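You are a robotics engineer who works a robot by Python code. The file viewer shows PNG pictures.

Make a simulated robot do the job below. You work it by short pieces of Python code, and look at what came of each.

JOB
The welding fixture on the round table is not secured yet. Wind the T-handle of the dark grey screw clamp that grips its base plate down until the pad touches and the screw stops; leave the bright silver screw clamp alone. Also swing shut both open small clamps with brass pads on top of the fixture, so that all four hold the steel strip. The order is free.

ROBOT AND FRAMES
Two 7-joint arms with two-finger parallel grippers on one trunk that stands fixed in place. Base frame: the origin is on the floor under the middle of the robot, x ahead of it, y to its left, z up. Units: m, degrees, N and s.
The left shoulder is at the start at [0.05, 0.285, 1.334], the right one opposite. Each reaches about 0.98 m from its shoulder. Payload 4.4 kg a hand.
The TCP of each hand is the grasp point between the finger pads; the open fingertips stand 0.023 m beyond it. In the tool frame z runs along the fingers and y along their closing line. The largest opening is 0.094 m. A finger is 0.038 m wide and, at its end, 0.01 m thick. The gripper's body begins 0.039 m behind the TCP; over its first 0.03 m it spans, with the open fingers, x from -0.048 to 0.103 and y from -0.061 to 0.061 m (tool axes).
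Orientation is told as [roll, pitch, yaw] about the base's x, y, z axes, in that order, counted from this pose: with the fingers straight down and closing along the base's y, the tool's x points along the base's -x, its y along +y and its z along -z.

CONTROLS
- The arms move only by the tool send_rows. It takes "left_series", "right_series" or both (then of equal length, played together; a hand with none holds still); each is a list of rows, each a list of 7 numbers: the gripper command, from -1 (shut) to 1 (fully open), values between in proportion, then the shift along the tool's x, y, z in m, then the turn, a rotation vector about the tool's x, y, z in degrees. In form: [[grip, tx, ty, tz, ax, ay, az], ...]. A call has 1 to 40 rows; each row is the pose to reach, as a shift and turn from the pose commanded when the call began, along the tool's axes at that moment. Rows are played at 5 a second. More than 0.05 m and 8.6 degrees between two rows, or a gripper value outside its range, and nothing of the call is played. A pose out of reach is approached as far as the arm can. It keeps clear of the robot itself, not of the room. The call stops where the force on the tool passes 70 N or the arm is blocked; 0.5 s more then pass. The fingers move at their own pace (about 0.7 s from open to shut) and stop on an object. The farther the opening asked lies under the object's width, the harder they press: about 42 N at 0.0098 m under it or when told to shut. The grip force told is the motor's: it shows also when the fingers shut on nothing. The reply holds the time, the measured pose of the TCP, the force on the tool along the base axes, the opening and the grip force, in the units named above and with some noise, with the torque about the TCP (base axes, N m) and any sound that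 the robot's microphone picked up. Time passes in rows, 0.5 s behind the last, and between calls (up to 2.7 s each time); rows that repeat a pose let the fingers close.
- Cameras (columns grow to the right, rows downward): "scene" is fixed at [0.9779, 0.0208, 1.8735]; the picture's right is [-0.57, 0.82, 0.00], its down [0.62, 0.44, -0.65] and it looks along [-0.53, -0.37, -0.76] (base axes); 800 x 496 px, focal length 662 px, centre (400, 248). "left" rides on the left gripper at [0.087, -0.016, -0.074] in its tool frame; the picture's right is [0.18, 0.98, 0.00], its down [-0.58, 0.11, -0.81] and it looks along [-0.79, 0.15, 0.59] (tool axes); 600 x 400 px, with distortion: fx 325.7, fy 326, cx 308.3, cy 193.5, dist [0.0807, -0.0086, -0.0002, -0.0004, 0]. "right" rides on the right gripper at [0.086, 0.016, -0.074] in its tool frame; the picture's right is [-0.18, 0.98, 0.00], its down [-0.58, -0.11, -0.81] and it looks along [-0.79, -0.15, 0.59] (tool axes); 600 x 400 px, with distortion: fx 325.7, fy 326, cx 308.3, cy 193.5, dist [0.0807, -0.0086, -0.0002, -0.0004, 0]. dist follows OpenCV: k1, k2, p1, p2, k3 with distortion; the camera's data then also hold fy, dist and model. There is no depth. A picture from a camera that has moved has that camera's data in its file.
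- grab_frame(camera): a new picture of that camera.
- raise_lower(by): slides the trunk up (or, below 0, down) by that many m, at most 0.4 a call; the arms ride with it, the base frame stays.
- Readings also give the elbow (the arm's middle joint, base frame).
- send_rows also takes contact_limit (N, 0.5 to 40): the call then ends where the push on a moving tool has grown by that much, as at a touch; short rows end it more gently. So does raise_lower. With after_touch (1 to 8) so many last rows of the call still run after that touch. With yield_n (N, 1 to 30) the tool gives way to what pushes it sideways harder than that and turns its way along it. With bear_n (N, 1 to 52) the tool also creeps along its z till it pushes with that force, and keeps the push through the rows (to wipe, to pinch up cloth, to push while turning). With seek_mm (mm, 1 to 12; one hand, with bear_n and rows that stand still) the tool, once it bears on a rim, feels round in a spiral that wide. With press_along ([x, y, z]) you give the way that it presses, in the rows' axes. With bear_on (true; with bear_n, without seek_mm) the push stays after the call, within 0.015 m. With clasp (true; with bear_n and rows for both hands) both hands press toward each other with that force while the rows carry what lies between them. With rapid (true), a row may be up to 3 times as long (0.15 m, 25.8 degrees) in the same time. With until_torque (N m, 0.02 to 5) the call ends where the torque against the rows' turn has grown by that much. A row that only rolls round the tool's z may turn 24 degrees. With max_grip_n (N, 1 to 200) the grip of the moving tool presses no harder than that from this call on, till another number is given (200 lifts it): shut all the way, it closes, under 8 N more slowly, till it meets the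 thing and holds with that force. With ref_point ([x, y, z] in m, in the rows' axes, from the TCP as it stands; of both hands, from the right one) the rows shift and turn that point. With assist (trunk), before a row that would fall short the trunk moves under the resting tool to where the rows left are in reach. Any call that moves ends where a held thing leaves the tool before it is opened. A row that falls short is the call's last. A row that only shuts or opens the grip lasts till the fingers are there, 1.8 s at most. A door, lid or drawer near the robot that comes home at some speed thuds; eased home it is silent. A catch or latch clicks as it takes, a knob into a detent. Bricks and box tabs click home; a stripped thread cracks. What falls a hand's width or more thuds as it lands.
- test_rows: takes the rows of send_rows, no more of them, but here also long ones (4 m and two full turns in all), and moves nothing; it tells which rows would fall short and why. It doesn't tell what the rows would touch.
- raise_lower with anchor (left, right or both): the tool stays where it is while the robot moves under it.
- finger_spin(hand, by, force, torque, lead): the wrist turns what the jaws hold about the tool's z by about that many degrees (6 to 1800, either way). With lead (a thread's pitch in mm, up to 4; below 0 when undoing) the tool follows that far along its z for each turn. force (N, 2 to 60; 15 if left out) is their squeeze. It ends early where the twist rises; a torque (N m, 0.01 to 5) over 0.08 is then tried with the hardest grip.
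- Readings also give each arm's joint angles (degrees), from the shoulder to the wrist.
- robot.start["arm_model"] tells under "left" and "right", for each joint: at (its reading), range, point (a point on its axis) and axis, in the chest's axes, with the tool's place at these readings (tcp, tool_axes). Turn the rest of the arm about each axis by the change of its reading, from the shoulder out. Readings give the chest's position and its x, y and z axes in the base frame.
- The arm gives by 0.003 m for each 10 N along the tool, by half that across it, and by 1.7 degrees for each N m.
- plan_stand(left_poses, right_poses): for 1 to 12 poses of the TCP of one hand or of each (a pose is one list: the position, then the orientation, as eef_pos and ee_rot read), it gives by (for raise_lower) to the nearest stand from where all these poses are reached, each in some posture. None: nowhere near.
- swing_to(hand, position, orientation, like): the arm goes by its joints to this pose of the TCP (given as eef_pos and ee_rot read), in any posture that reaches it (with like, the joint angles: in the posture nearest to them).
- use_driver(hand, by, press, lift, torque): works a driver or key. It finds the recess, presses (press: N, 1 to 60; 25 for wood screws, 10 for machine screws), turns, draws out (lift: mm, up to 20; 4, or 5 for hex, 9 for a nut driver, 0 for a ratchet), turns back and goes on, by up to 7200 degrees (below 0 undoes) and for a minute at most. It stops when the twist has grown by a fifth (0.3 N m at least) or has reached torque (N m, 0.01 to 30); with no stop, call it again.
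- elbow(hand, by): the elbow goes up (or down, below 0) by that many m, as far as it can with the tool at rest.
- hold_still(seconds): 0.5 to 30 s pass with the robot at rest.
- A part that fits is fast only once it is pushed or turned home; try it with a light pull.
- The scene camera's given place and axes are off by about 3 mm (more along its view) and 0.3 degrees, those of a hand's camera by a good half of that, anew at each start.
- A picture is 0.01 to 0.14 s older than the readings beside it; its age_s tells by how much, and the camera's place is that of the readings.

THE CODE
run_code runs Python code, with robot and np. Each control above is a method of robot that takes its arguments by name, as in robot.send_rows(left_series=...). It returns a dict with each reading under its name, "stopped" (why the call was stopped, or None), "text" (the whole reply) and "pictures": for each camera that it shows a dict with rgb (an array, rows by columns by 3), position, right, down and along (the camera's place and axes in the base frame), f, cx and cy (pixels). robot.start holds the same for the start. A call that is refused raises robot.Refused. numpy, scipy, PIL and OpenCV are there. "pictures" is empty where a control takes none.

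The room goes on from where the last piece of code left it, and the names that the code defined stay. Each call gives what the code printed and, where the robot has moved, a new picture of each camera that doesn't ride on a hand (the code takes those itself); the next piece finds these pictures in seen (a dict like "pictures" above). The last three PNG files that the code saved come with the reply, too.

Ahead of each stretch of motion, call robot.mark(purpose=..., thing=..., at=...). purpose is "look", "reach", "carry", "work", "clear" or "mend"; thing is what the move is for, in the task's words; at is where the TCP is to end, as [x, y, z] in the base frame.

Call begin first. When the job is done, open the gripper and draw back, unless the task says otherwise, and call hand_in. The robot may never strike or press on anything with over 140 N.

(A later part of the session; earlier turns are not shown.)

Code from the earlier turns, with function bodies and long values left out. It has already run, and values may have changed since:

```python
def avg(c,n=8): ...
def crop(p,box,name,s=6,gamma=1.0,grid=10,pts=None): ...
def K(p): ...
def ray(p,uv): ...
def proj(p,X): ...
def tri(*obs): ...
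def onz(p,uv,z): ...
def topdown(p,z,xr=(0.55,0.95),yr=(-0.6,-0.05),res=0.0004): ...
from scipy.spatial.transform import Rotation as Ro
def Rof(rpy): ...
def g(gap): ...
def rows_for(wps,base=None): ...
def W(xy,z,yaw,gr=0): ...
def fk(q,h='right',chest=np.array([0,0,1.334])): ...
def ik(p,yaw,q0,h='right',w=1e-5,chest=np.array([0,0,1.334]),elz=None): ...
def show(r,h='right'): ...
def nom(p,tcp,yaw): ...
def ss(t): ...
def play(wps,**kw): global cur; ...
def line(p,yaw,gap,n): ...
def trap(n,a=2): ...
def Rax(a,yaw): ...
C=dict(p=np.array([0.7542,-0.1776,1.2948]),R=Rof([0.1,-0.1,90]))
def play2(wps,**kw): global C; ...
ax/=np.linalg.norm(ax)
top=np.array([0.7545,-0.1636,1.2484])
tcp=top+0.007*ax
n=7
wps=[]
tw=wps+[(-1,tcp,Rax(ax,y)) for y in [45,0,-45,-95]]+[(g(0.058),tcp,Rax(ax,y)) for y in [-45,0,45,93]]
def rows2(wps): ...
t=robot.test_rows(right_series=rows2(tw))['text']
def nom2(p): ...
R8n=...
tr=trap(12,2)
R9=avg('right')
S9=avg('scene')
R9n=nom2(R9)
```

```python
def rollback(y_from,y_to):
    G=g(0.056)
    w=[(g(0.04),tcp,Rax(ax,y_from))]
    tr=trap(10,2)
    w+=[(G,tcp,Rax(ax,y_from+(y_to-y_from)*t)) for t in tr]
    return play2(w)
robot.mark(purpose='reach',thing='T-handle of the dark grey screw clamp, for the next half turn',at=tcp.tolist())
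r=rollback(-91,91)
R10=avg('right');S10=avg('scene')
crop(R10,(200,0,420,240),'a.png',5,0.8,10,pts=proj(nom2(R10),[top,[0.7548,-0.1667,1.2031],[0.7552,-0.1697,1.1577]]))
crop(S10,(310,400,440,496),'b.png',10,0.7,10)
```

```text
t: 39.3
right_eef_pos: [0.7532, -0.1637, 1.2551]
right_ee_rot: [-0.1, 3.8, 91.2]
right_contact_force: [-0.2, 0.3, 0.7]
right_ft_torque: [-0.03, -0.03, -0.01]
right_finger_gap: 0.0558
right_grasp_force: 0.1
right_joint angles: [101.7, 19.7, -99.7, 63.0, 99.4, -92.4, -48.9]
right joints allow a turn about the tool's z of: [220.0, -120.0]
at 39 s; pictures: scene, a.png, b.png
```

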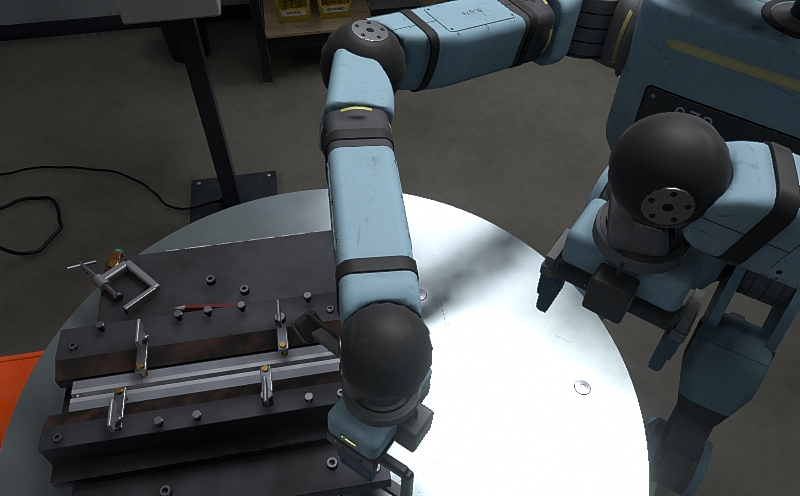

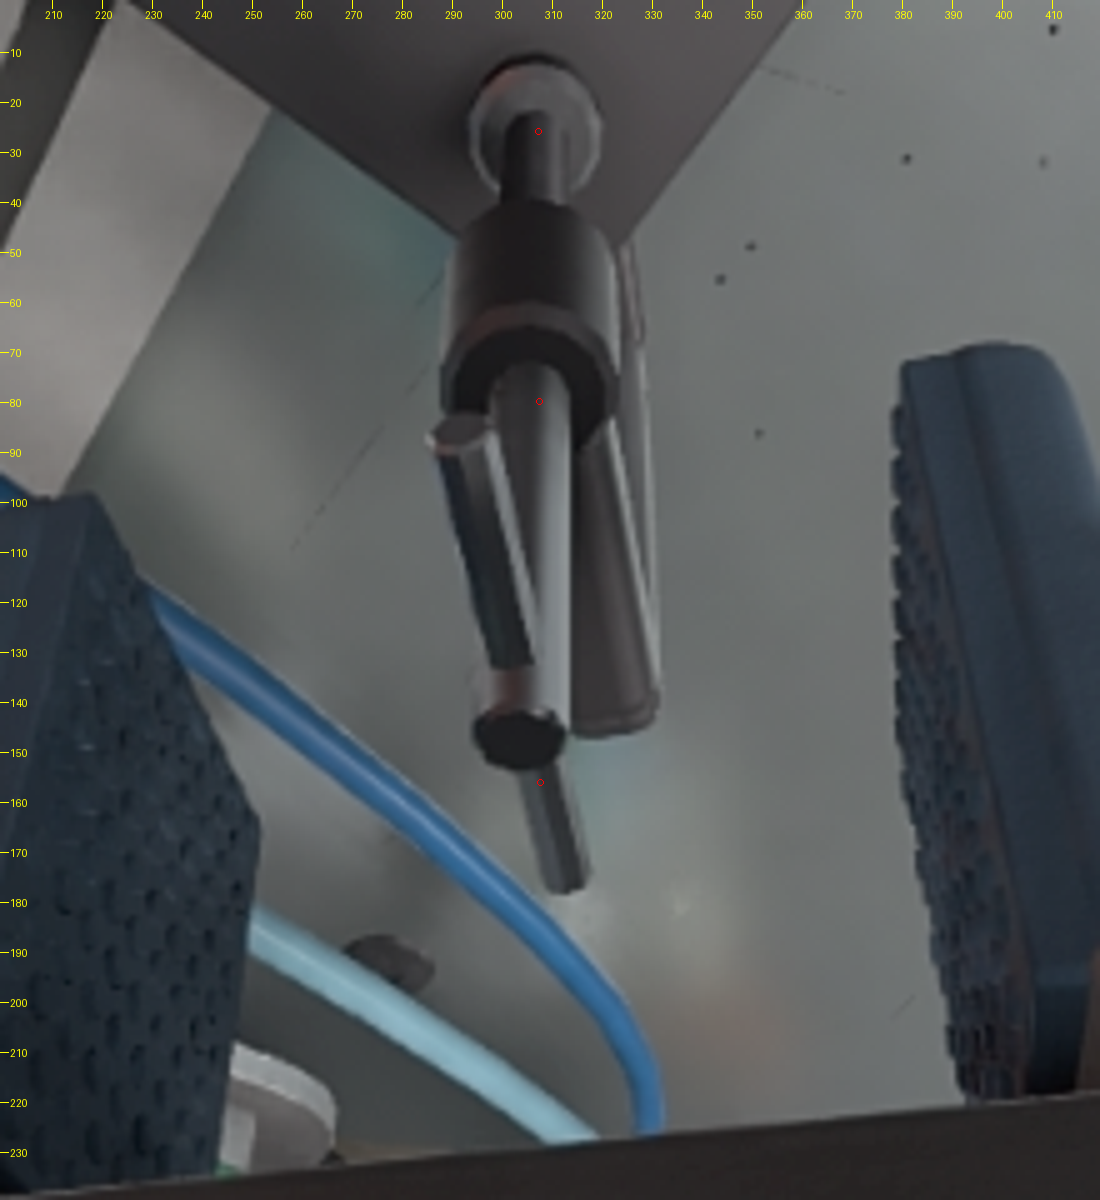

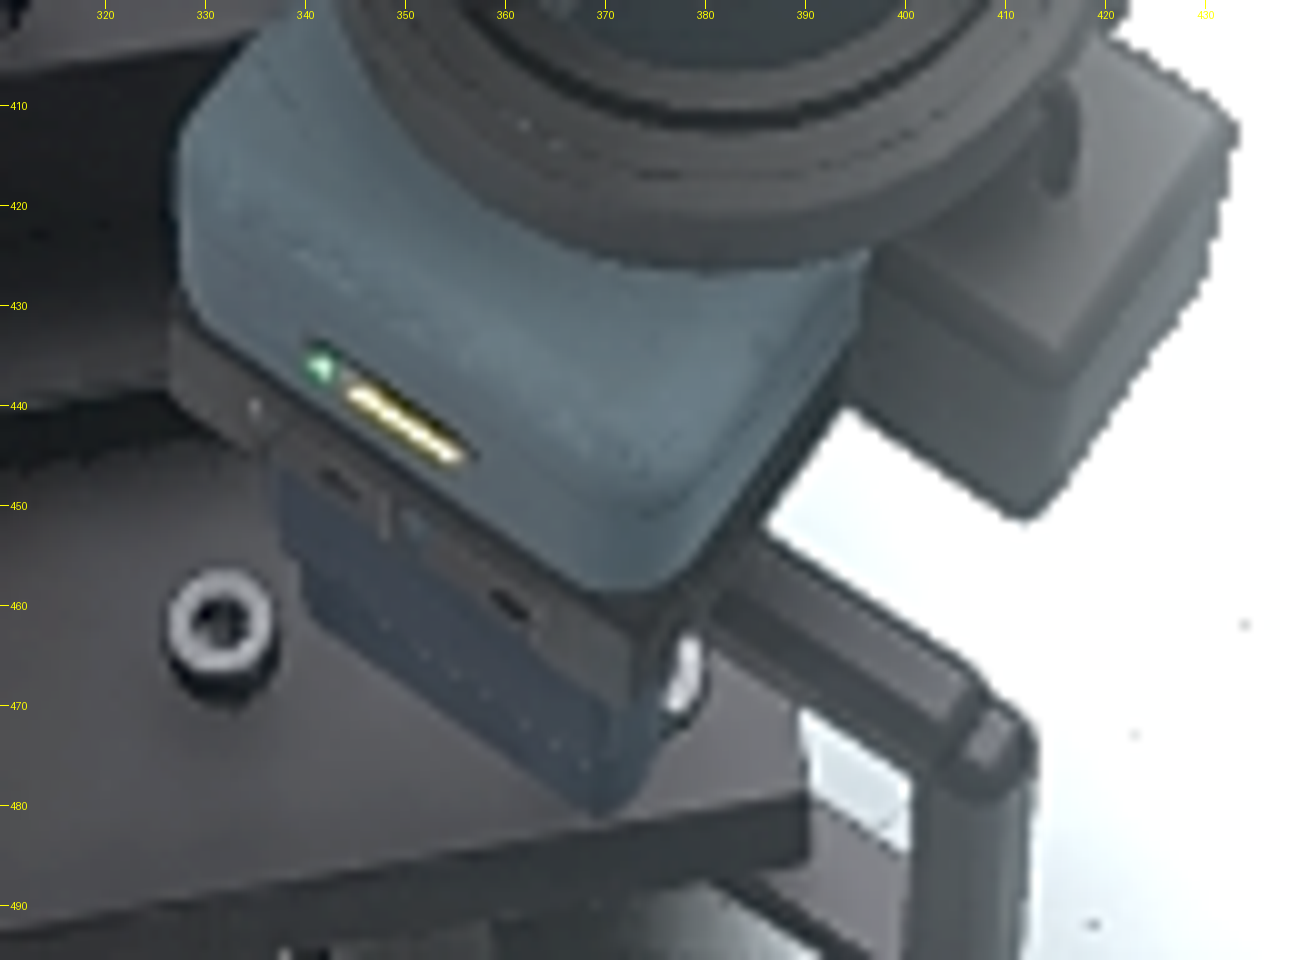

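```python
Rn=nom2(R10)
for z in [1.2484,1.2478]:
    print('top',onz(Rn,(303.3,147.3),z),'before',onz(R8n,(307.8,156.8),1.2484))
print('boss',onz(Rn,(305.2,75.5),1.203),'before',onz(R8n,(307.8,81),1.203))
print('pad',onz(Rn,(306.6,25.6),1.157),'before',onz(R8n,(307.8,26.5),1.157))
print('bar',onz(Rn,(292,86.5),1.243),onz(Rn,(313,175),1.242))
```

```text
top [ 0.7553 -0.168   1.2484] before [ 0.7553 -0.1632  1.2484]
top [ 0.7554 -0.1675  1.2478] before [ 0.7553 -0.1632  1.2484]
boss [ 0.7555 -0.1688  1.203 ] before [ 0.7556 -0.166   1.203 ]
pad [ 0.7555 -0.1696  1.157 ] before [ 0.7559 -0.1691  1.157 ]
bar [ 0.7554 -0.1886  1.243 ] [ 0.7552 -0.1467  1.242 ]
at 39 s; pictures: none, as the robot has not moved
```

```python
ax0=ax.copy();tcp0=tcp.copy()
ax=np.array([0,0.008,1.]);tcp=np.array([0.7551,-0.1688,1.2553])
robot.mark(purpose='work',thing='wind down the T-handle of the dark grey screw clamp',at=tcp.tolist())
r=play2([(g(0.036),(tcp+tcp0)/2,Rax(ax+ax0,91)),(g(0.016),tcp,Rax(ax,90.5)),(-1,tcp,Rax(ax,90.5))])
tr=trap(18,2)
r=play2([(-1,tcp,Rax(ax,90.5-183*t)) for t in tr],until_torque=0.55)
R11=avg('right');S11=avg('scene')
crop(R11,(200,0,420,240),'a.png',5,0.8,10)
crop(S11,(310,400,440,496),'b.png',10,0.7,10)
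```

```text
t: 40.6
right_eef_pos: [0.7539, -0.1696, 1.256]
right_ee_rot: [-0.1, 0.5, 90.2]
right_contact_force: [-1.4, 0.6, 0.0]
right_ft_torque: [0.0, 0.06, 0.04]
right_finger_gap: 0.0055
right_grasp_force: 41.9
right_joint angles: [101.0, 21.2, -98.2, 63.5, 100.6, -91.2, -48.7]
right joints allow a turn about the tool's z of: [220.0, -120.0]
t: 44.5
right_eef_pos: [0.755, -0.17, 1.2555]
right_ee_rot: [-0.4, -0.6, -92.6]
right_contact_force: [-3.4, -3.4, -0.1]
right_ft_torque: [-0.05, -0.03, 0.06]
right_finger_gap: 0.0055
right_grasp_force: 42.3
right_joint angles: [107.3, 19.6, -110.8, 63.1, 111.1, -85.2, 132.1]
right joints allow a turn about the tool's z of: [40.0, -300.0]
at 44 s; pictures: scene, a.png, b.png
```

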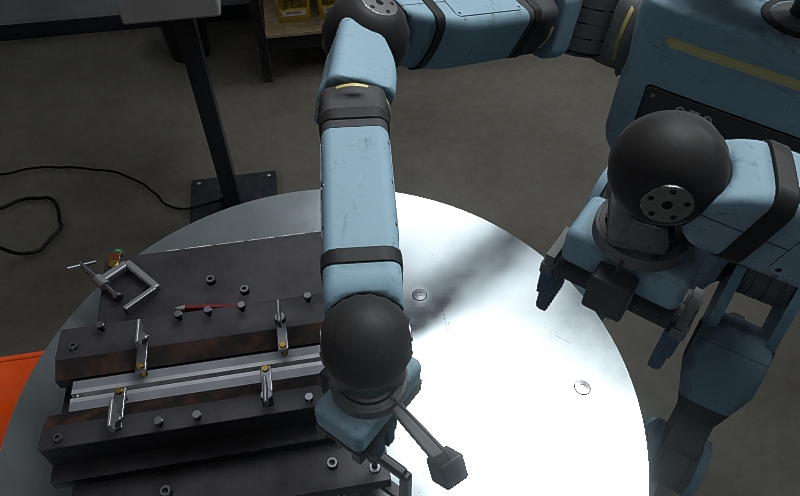

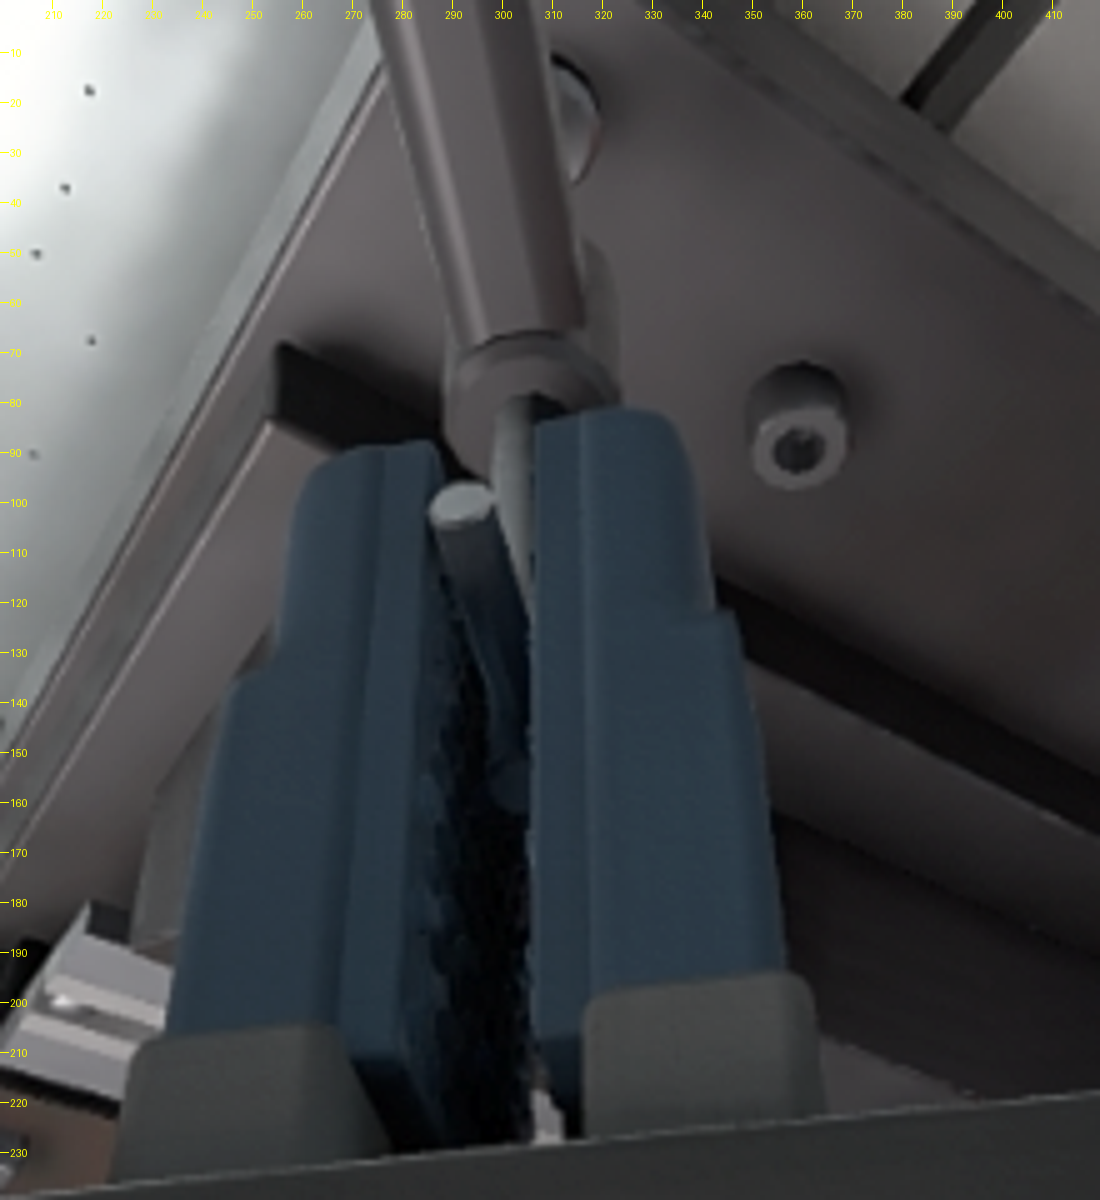

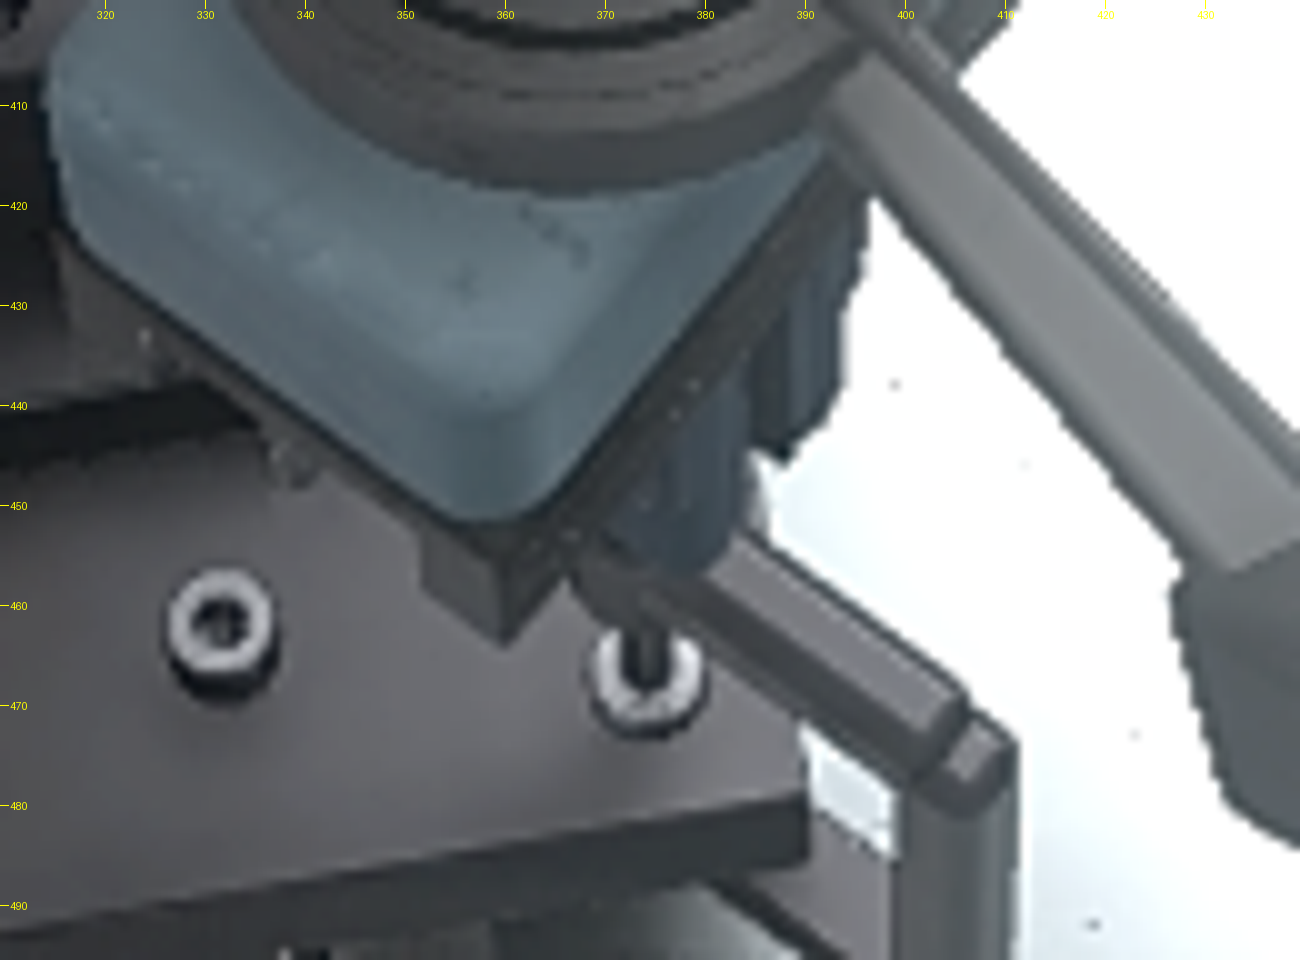

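```python
robot.mark(purpose='reach',thing='T-handle of the dark grey screw clamp, for the next half turn',at=tcp.tolist())
r=rollback(-92.5,88.5)
R12=avg('right');S12=avg('scene')
crop(R12,(200,0,420,240),'a.png',5,0.8,10,pts=proj(nom2(R12),[[0.7553,-0.1692,1.2484],[0.7555,-0.1692,1.203],[0.7555,-0.1694,1.157]]))
crop(S12,(310,400,440,496),'b.png',10,0.7,10)
```

```text
t: 48.1
right_eef_pos: [0.7552, -0.1679, 1.2553]
right_ee_rot: [-0.1, 0.5, 88.4]
right_contact_force: [0.5, -0.3, -0.4]
right_ft_torque: [0.03, 0.03, 0.02]
right_finger_gap: 0.0555
right_grasp_force: 0.1
right_joint angles: [101.3, 21.2, -98.7, 63.4, 101.0, -90.9, -47.0]
right joints allow a turn about the tool's z of: [220.0, -120.0]
at 48 s; pictures: scene, a.png, b.png
```

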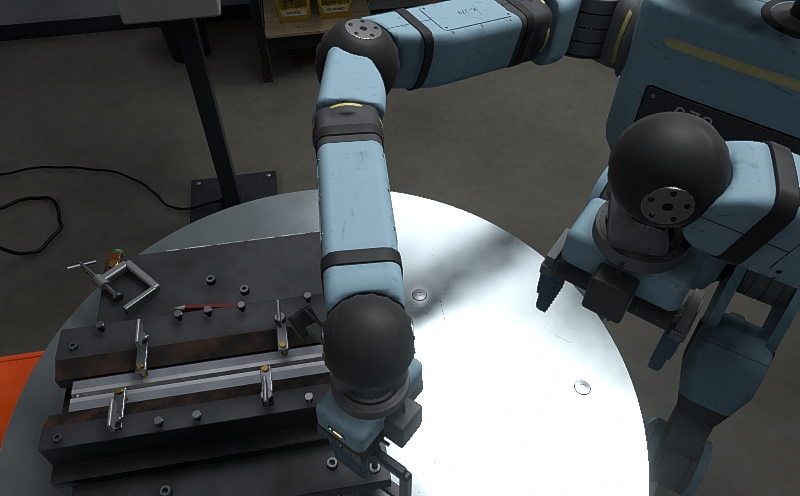

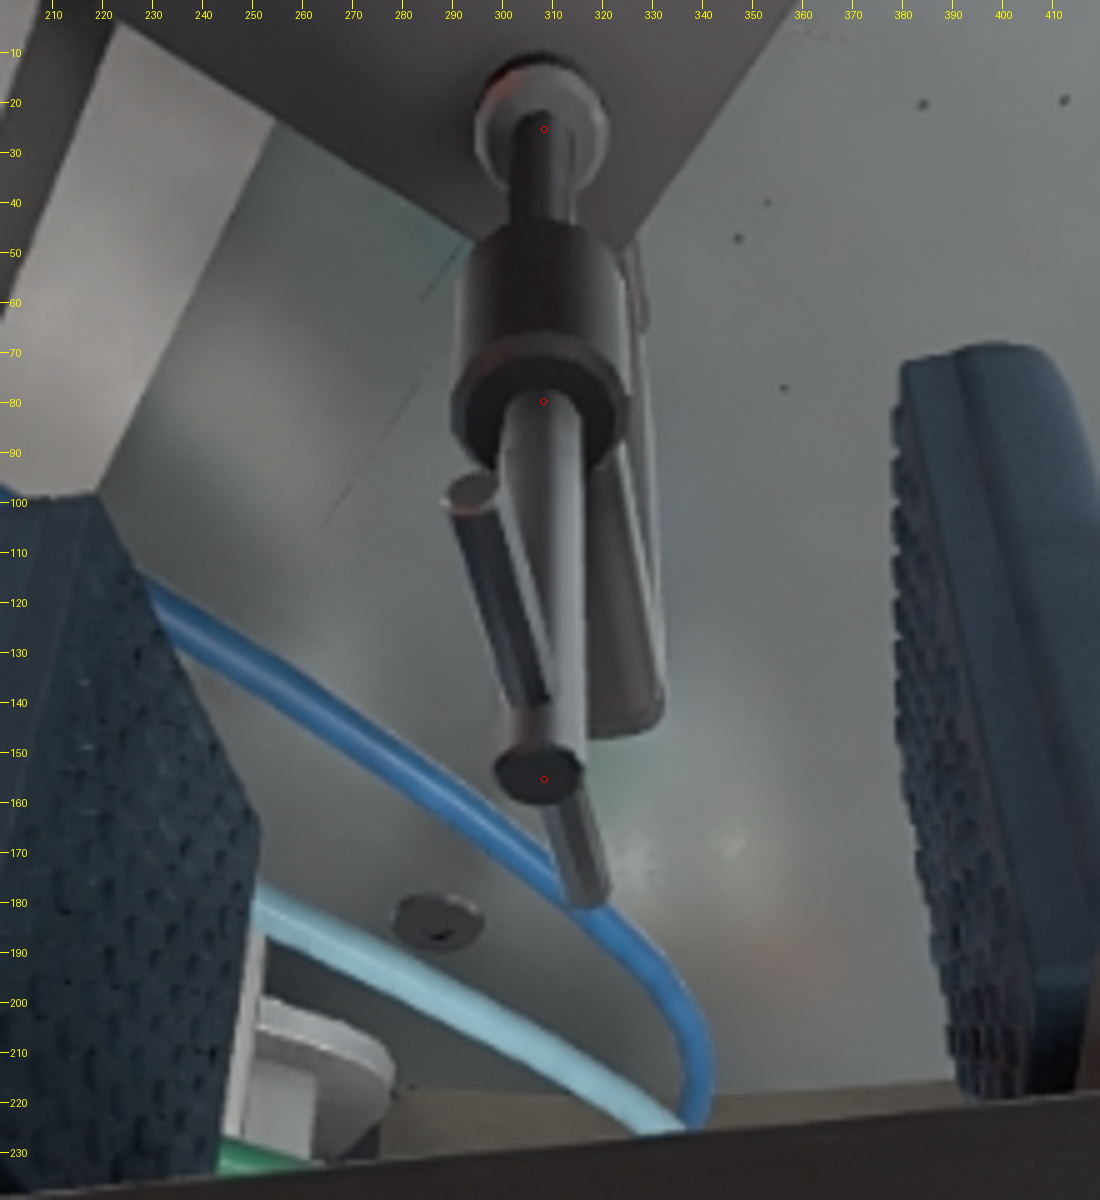

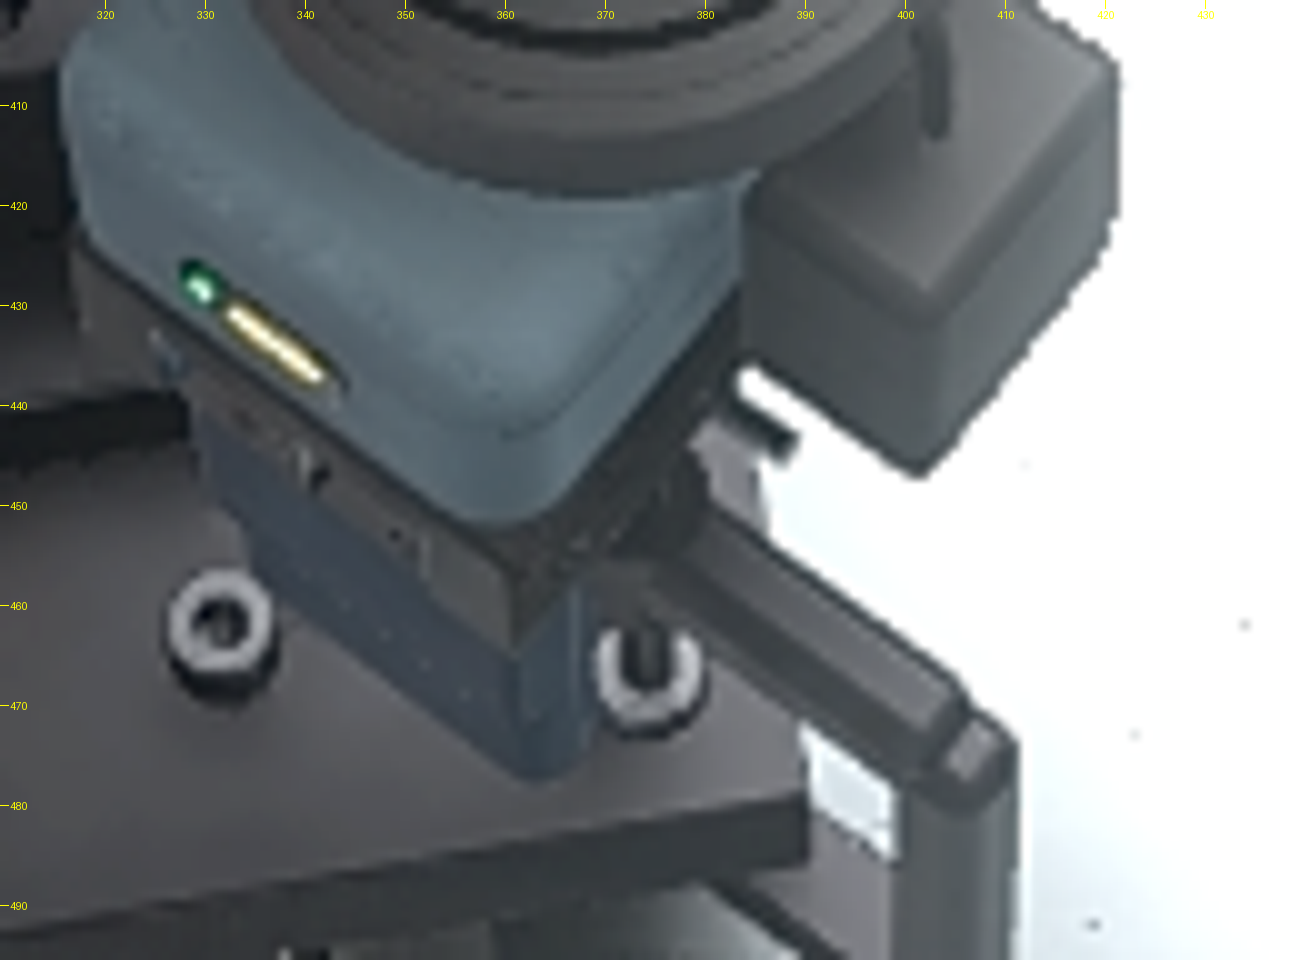

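```python
ax=np.array([0,0.002,1.]);tcp=np.array([0.7547,-0.1696,1.2551])
def stroke(y0,n=18,dz=0.0003,tq=0.55):
    global tcp
    robot.mark(purpose='work',thing='wind down the T-handle of the dark grey screw clamp',at=tcp.tolist())
    r=play2([(-1,tcp,Rax(ax,y0))])
    r=play2([(-1,tcp-np.array([0,0,dz*t]),Rax(ax,y0-182*t)) for t in trap(n,2)],until_torque=tq)
    tcp=tcp-np.array([0,0,dz])
    return r
r=stroke(88.5)
R13=avg('right');S13=avg('scene')
crop(R13,(200,0,420,240),'a.png',5,0.8,10)
crop(S13,(310,400,440,496),'b.png',10,0.7,10)
```

```text
t: 48.9
right_eef_pos: [0.7535, -0.1703, 1.2556]
right_ee_rot: [0.0, 0.2, 88.5]
right_contact_force: [-0.5, -0.2, 0.2]
right_ft_torque: [0.03, -0.04, 0.01]
right_finger_gap: 0.0059
right_grasp_force: 42.2
right_joint angles: [101.1, 21.4, -98.5, 63.6, 101.1, -90.8, -47.1]
right joints allow a turn about the tool's z of: [220.0, -120.0]
t: 54.9
right_eef_pos: [0.7546, -0.1715, 1.2545]
right_ee_rot: [0.0, 0.0, -93.2]
right_contact_force: [1.3, -4.9, -1.0]
right_ft_torque: [0.01, -0.02, 0.57]
right_finger_gap: 0.0061
right_grasp_force: 42.2
right_joint angles: [107.1, 20.1, -110.4, 63.7, 110.8, -84.8, 133.1]
right joints allow a turn about the tool's z of: [40.0, -300.0]
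at 55 s; pictures: scene, a.png, b.png
```

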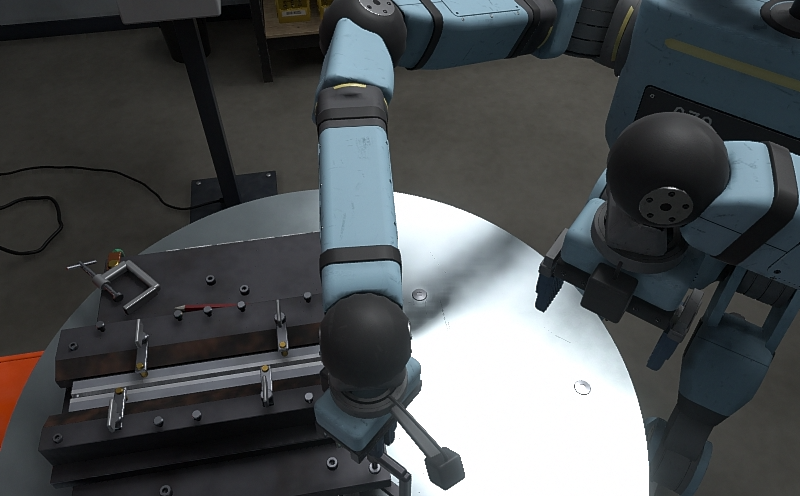

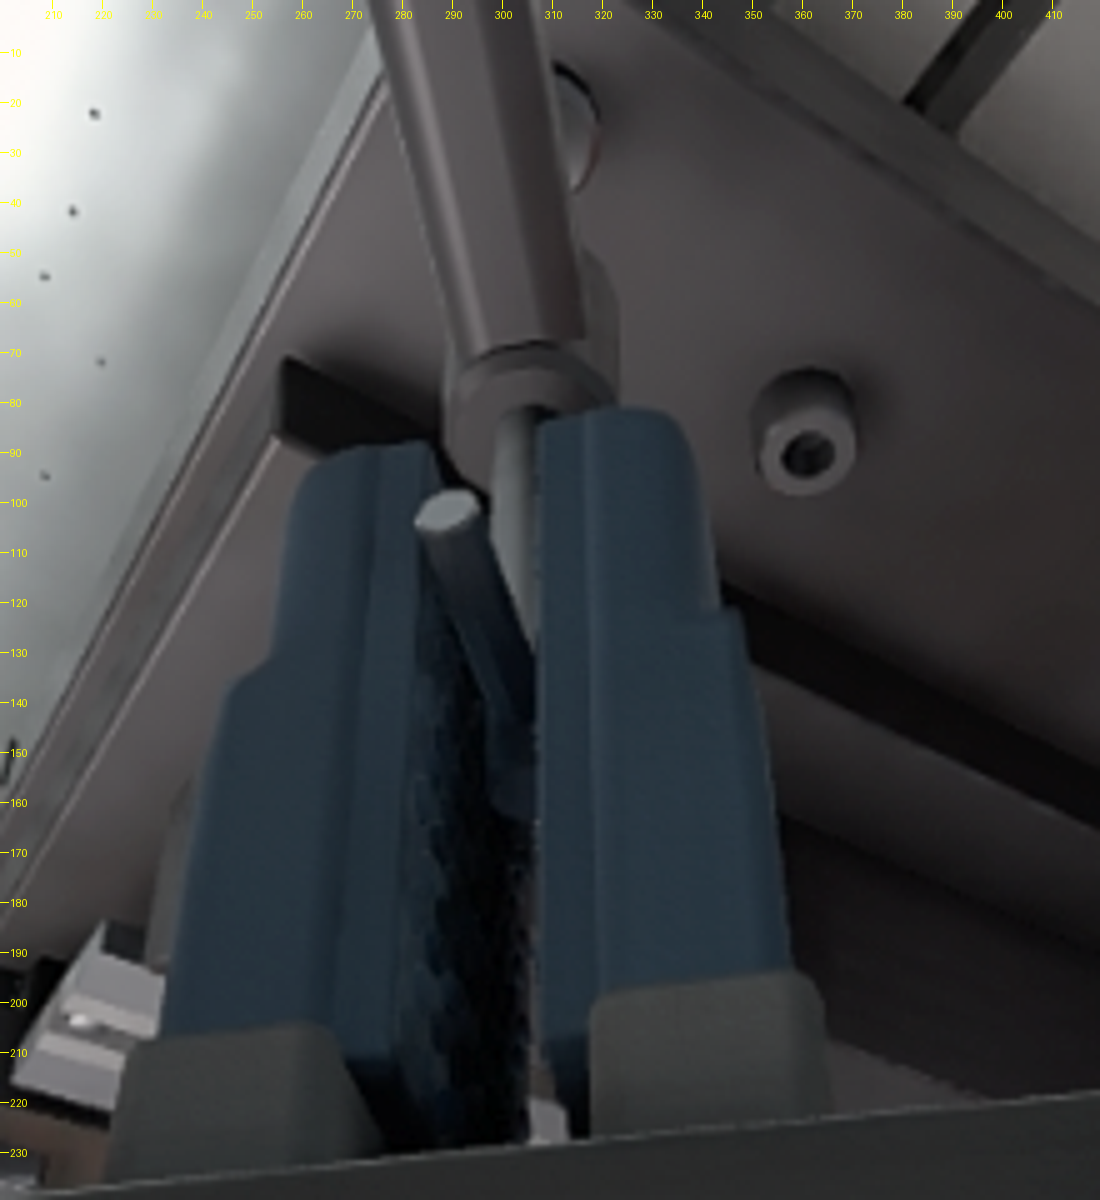

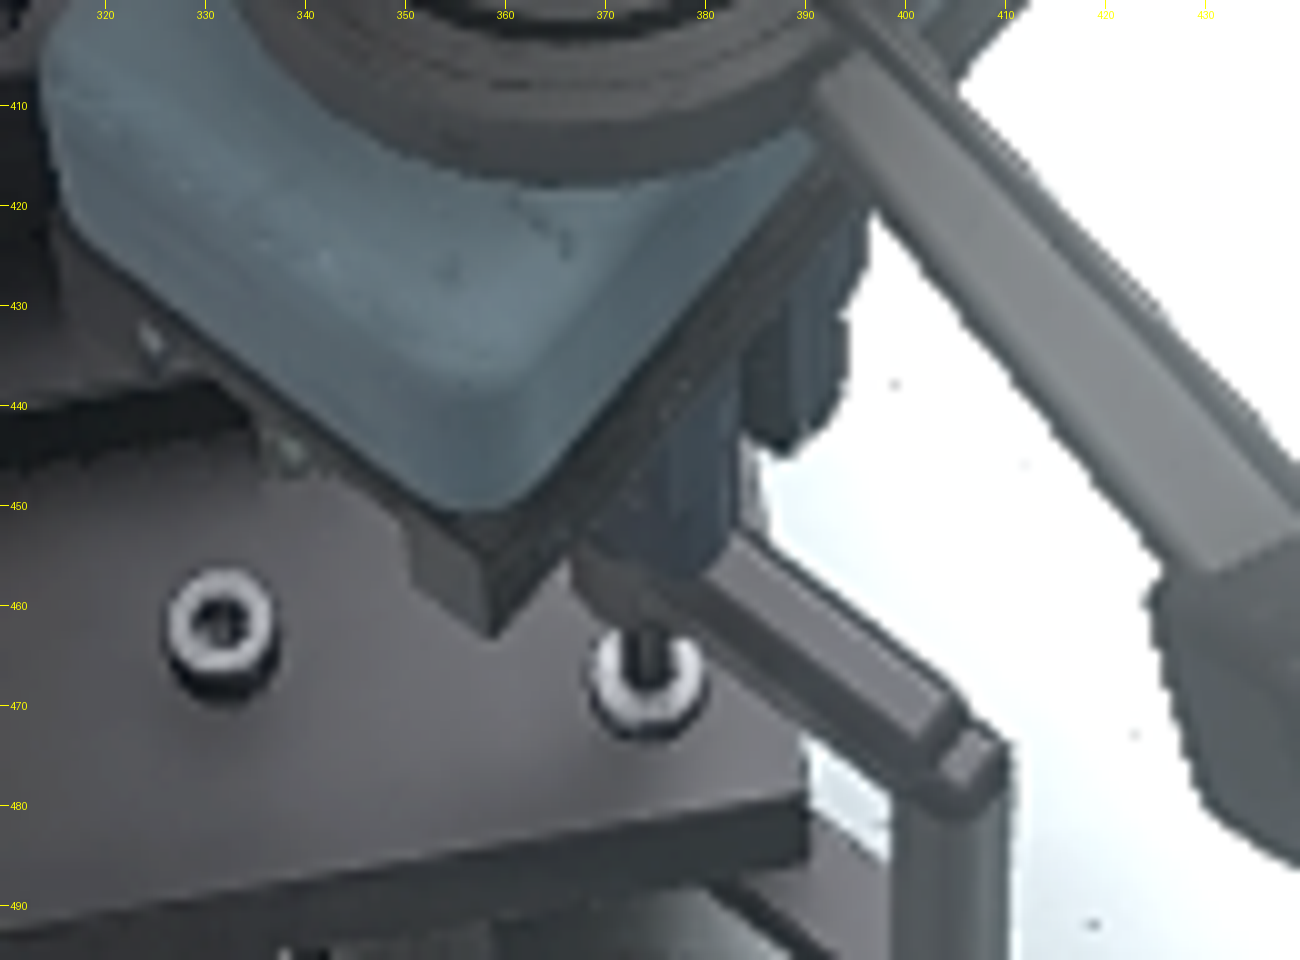

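```python
tcp=tcp+np.array([0,-0.0005,0])
r=play2([(-1,tcp,Rax(ax,-93.5-2.5*(i+1))) for i in range(13)],until_torque=0.55)
R14=avg('right');S14=avg('scene')
crop(R14,(200,0,420,240),'a.png',5,0.8,10)
crop(S14,(310,400,440,496),'b.png',10,0.7,10)
```

```text
t: 57.7
right_eef_pos: [0.7543, -0.1714, 1.2544]
right_ee_rot: [0.0, 0.0, -125.2]
right_contact_force: [-3.5, -1.1, -0.1]
right_ft_torque: [0.02, -0.02, 0.59]
right_finger_gap: 0.0066
right_grasp_force: 41.8
right_joint angles: [108.1, 19.7, -112.5, 63.7, 112.6, -83.7, 164.6]
right joints allow a turn about the tool's z of: [20.0, -340.0]
at 58 s; pictures: scene, a.png, b.png
```

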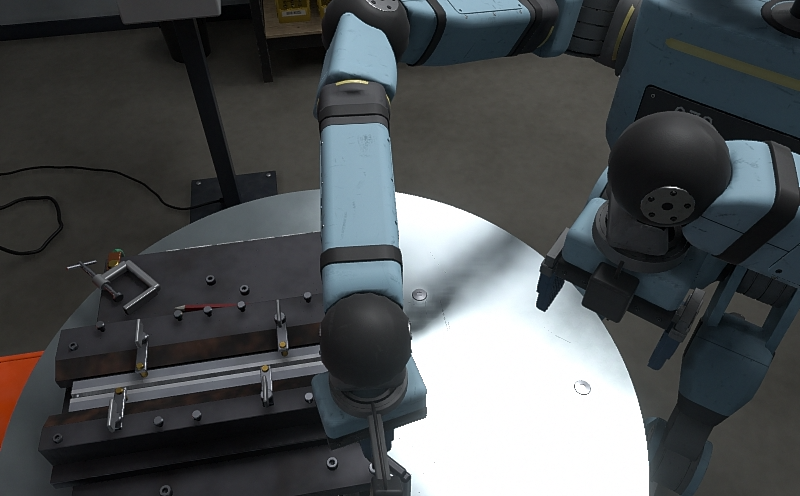

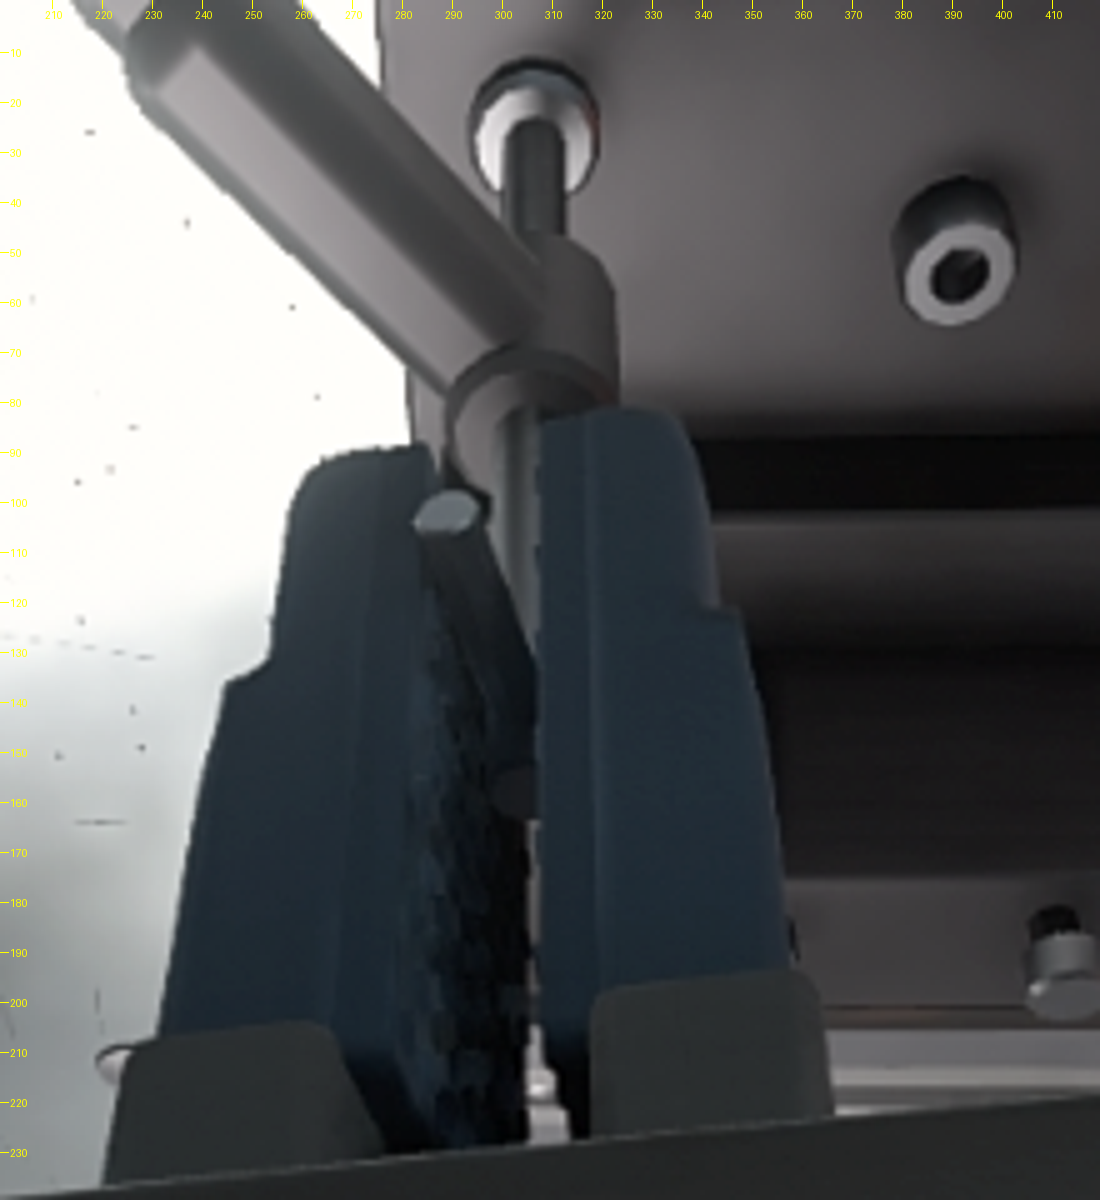

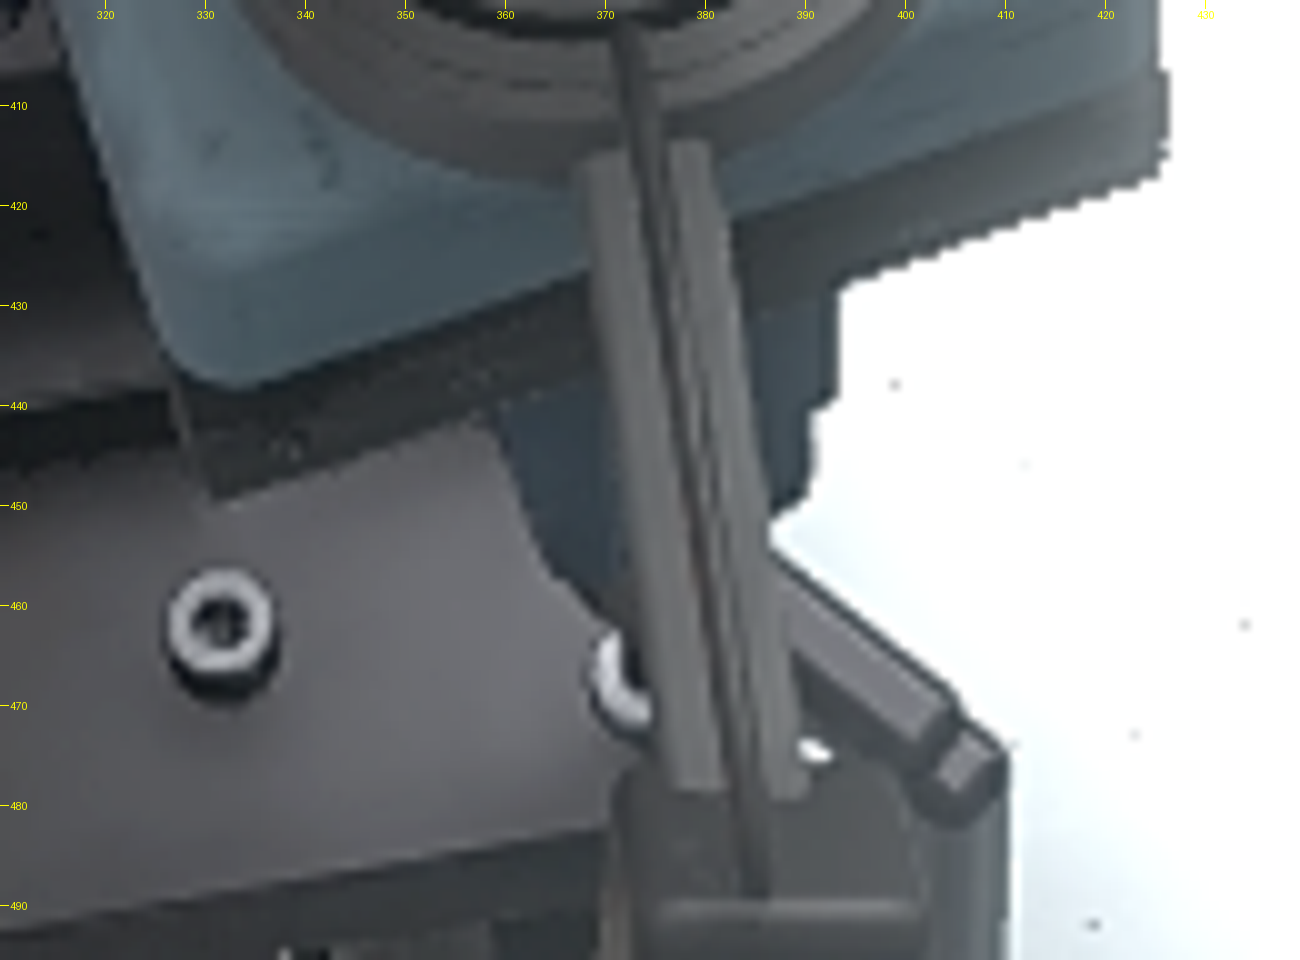

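```python
tcp=np.array([0.7545,-0.1701,1.2548])
robot.mark(purpose='reach',thing='T-handle of the dark grey screw clamp, for the next half turn',at=tcp.tolist())
r=rollback(-125,59)
R15=avg('right');S15=avg('scene')
robot.mark(purpose='work',thing='wind down the T-handle of the dark grey screw clamp until it stops',at=tcp.tolist())
r=play2([(-1,tcp,Rax(ax,59))])
r=play2([(-1,tcp,Rax(ax,59-75*t)) for t in trap(14,2)],until_torque=1.0)
R16=avg('right');S16=avg('scene')
crop(R15,(200,0,420,240),'a.png',4,0.8,10)
crop(R16,(200,0,420,240),'b.png',4,0.8,10)
crop(S16,(310,400,440,496),'c.png',10,0.7,10)
```

```text
t: 60.4
right_eef_pos: [0.7537, -0.1708, 1.2548]
right_ee_rot: [0.0, 0.2, 58.8]
right_contact_force: [0.2, -0.2, 0.2]
right_ft_torque: [-0.02, -0.01, 0.01]
right_finger_gap: 0.0558
right_grasp_force: 0.1
right_joint angles: [102.1, 21.3, -100.4, 63.6, 102.5, -89.9, -17.6]
right joints allow a turn about the tool's z of: [190.0, -150.0]
t: 61.3
right_eef_pos: [0.7539, -0.1709, 1.2547]
right_ee_rot: [-0.2, 0.2, 58.9]
right_contact_force: [0.9, 0.0, -0.5]
right_mean force: [0.04, 0.33, 0.38]
right_ft_torque: [0.0, 0.04, -0.01]
right_finger_gap: 0.0058
right_grasp_force: 42.0
right_joint angles: [102.1, 21.3, -100.3, 63.6, 102.5, -89.9, -17.6]
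right joints allow a turn about the tool's z of: [190.0, -150.0]
t: 66.0
right_eef_pos: [0.7541, -0.1713, 1.2545]
right_ee_rot: [-0.2, 0.1, -15.1]
right_contact_force: [2.7, -1.4, 1.2]
right_ft_torque: [0.0, -0.01, 0.5]
right_finger_gap: 0.0063
right_grasp_force: 42.0
right_joint angles: [104.0, 20.9, -104.1, 63.5, 105.6, -88.1, 55.9]
right joints allow a turn about the tool's z of: [130.0, -230.0]
at 66 s; pictures: scene, a.png, b.png, c.png
```

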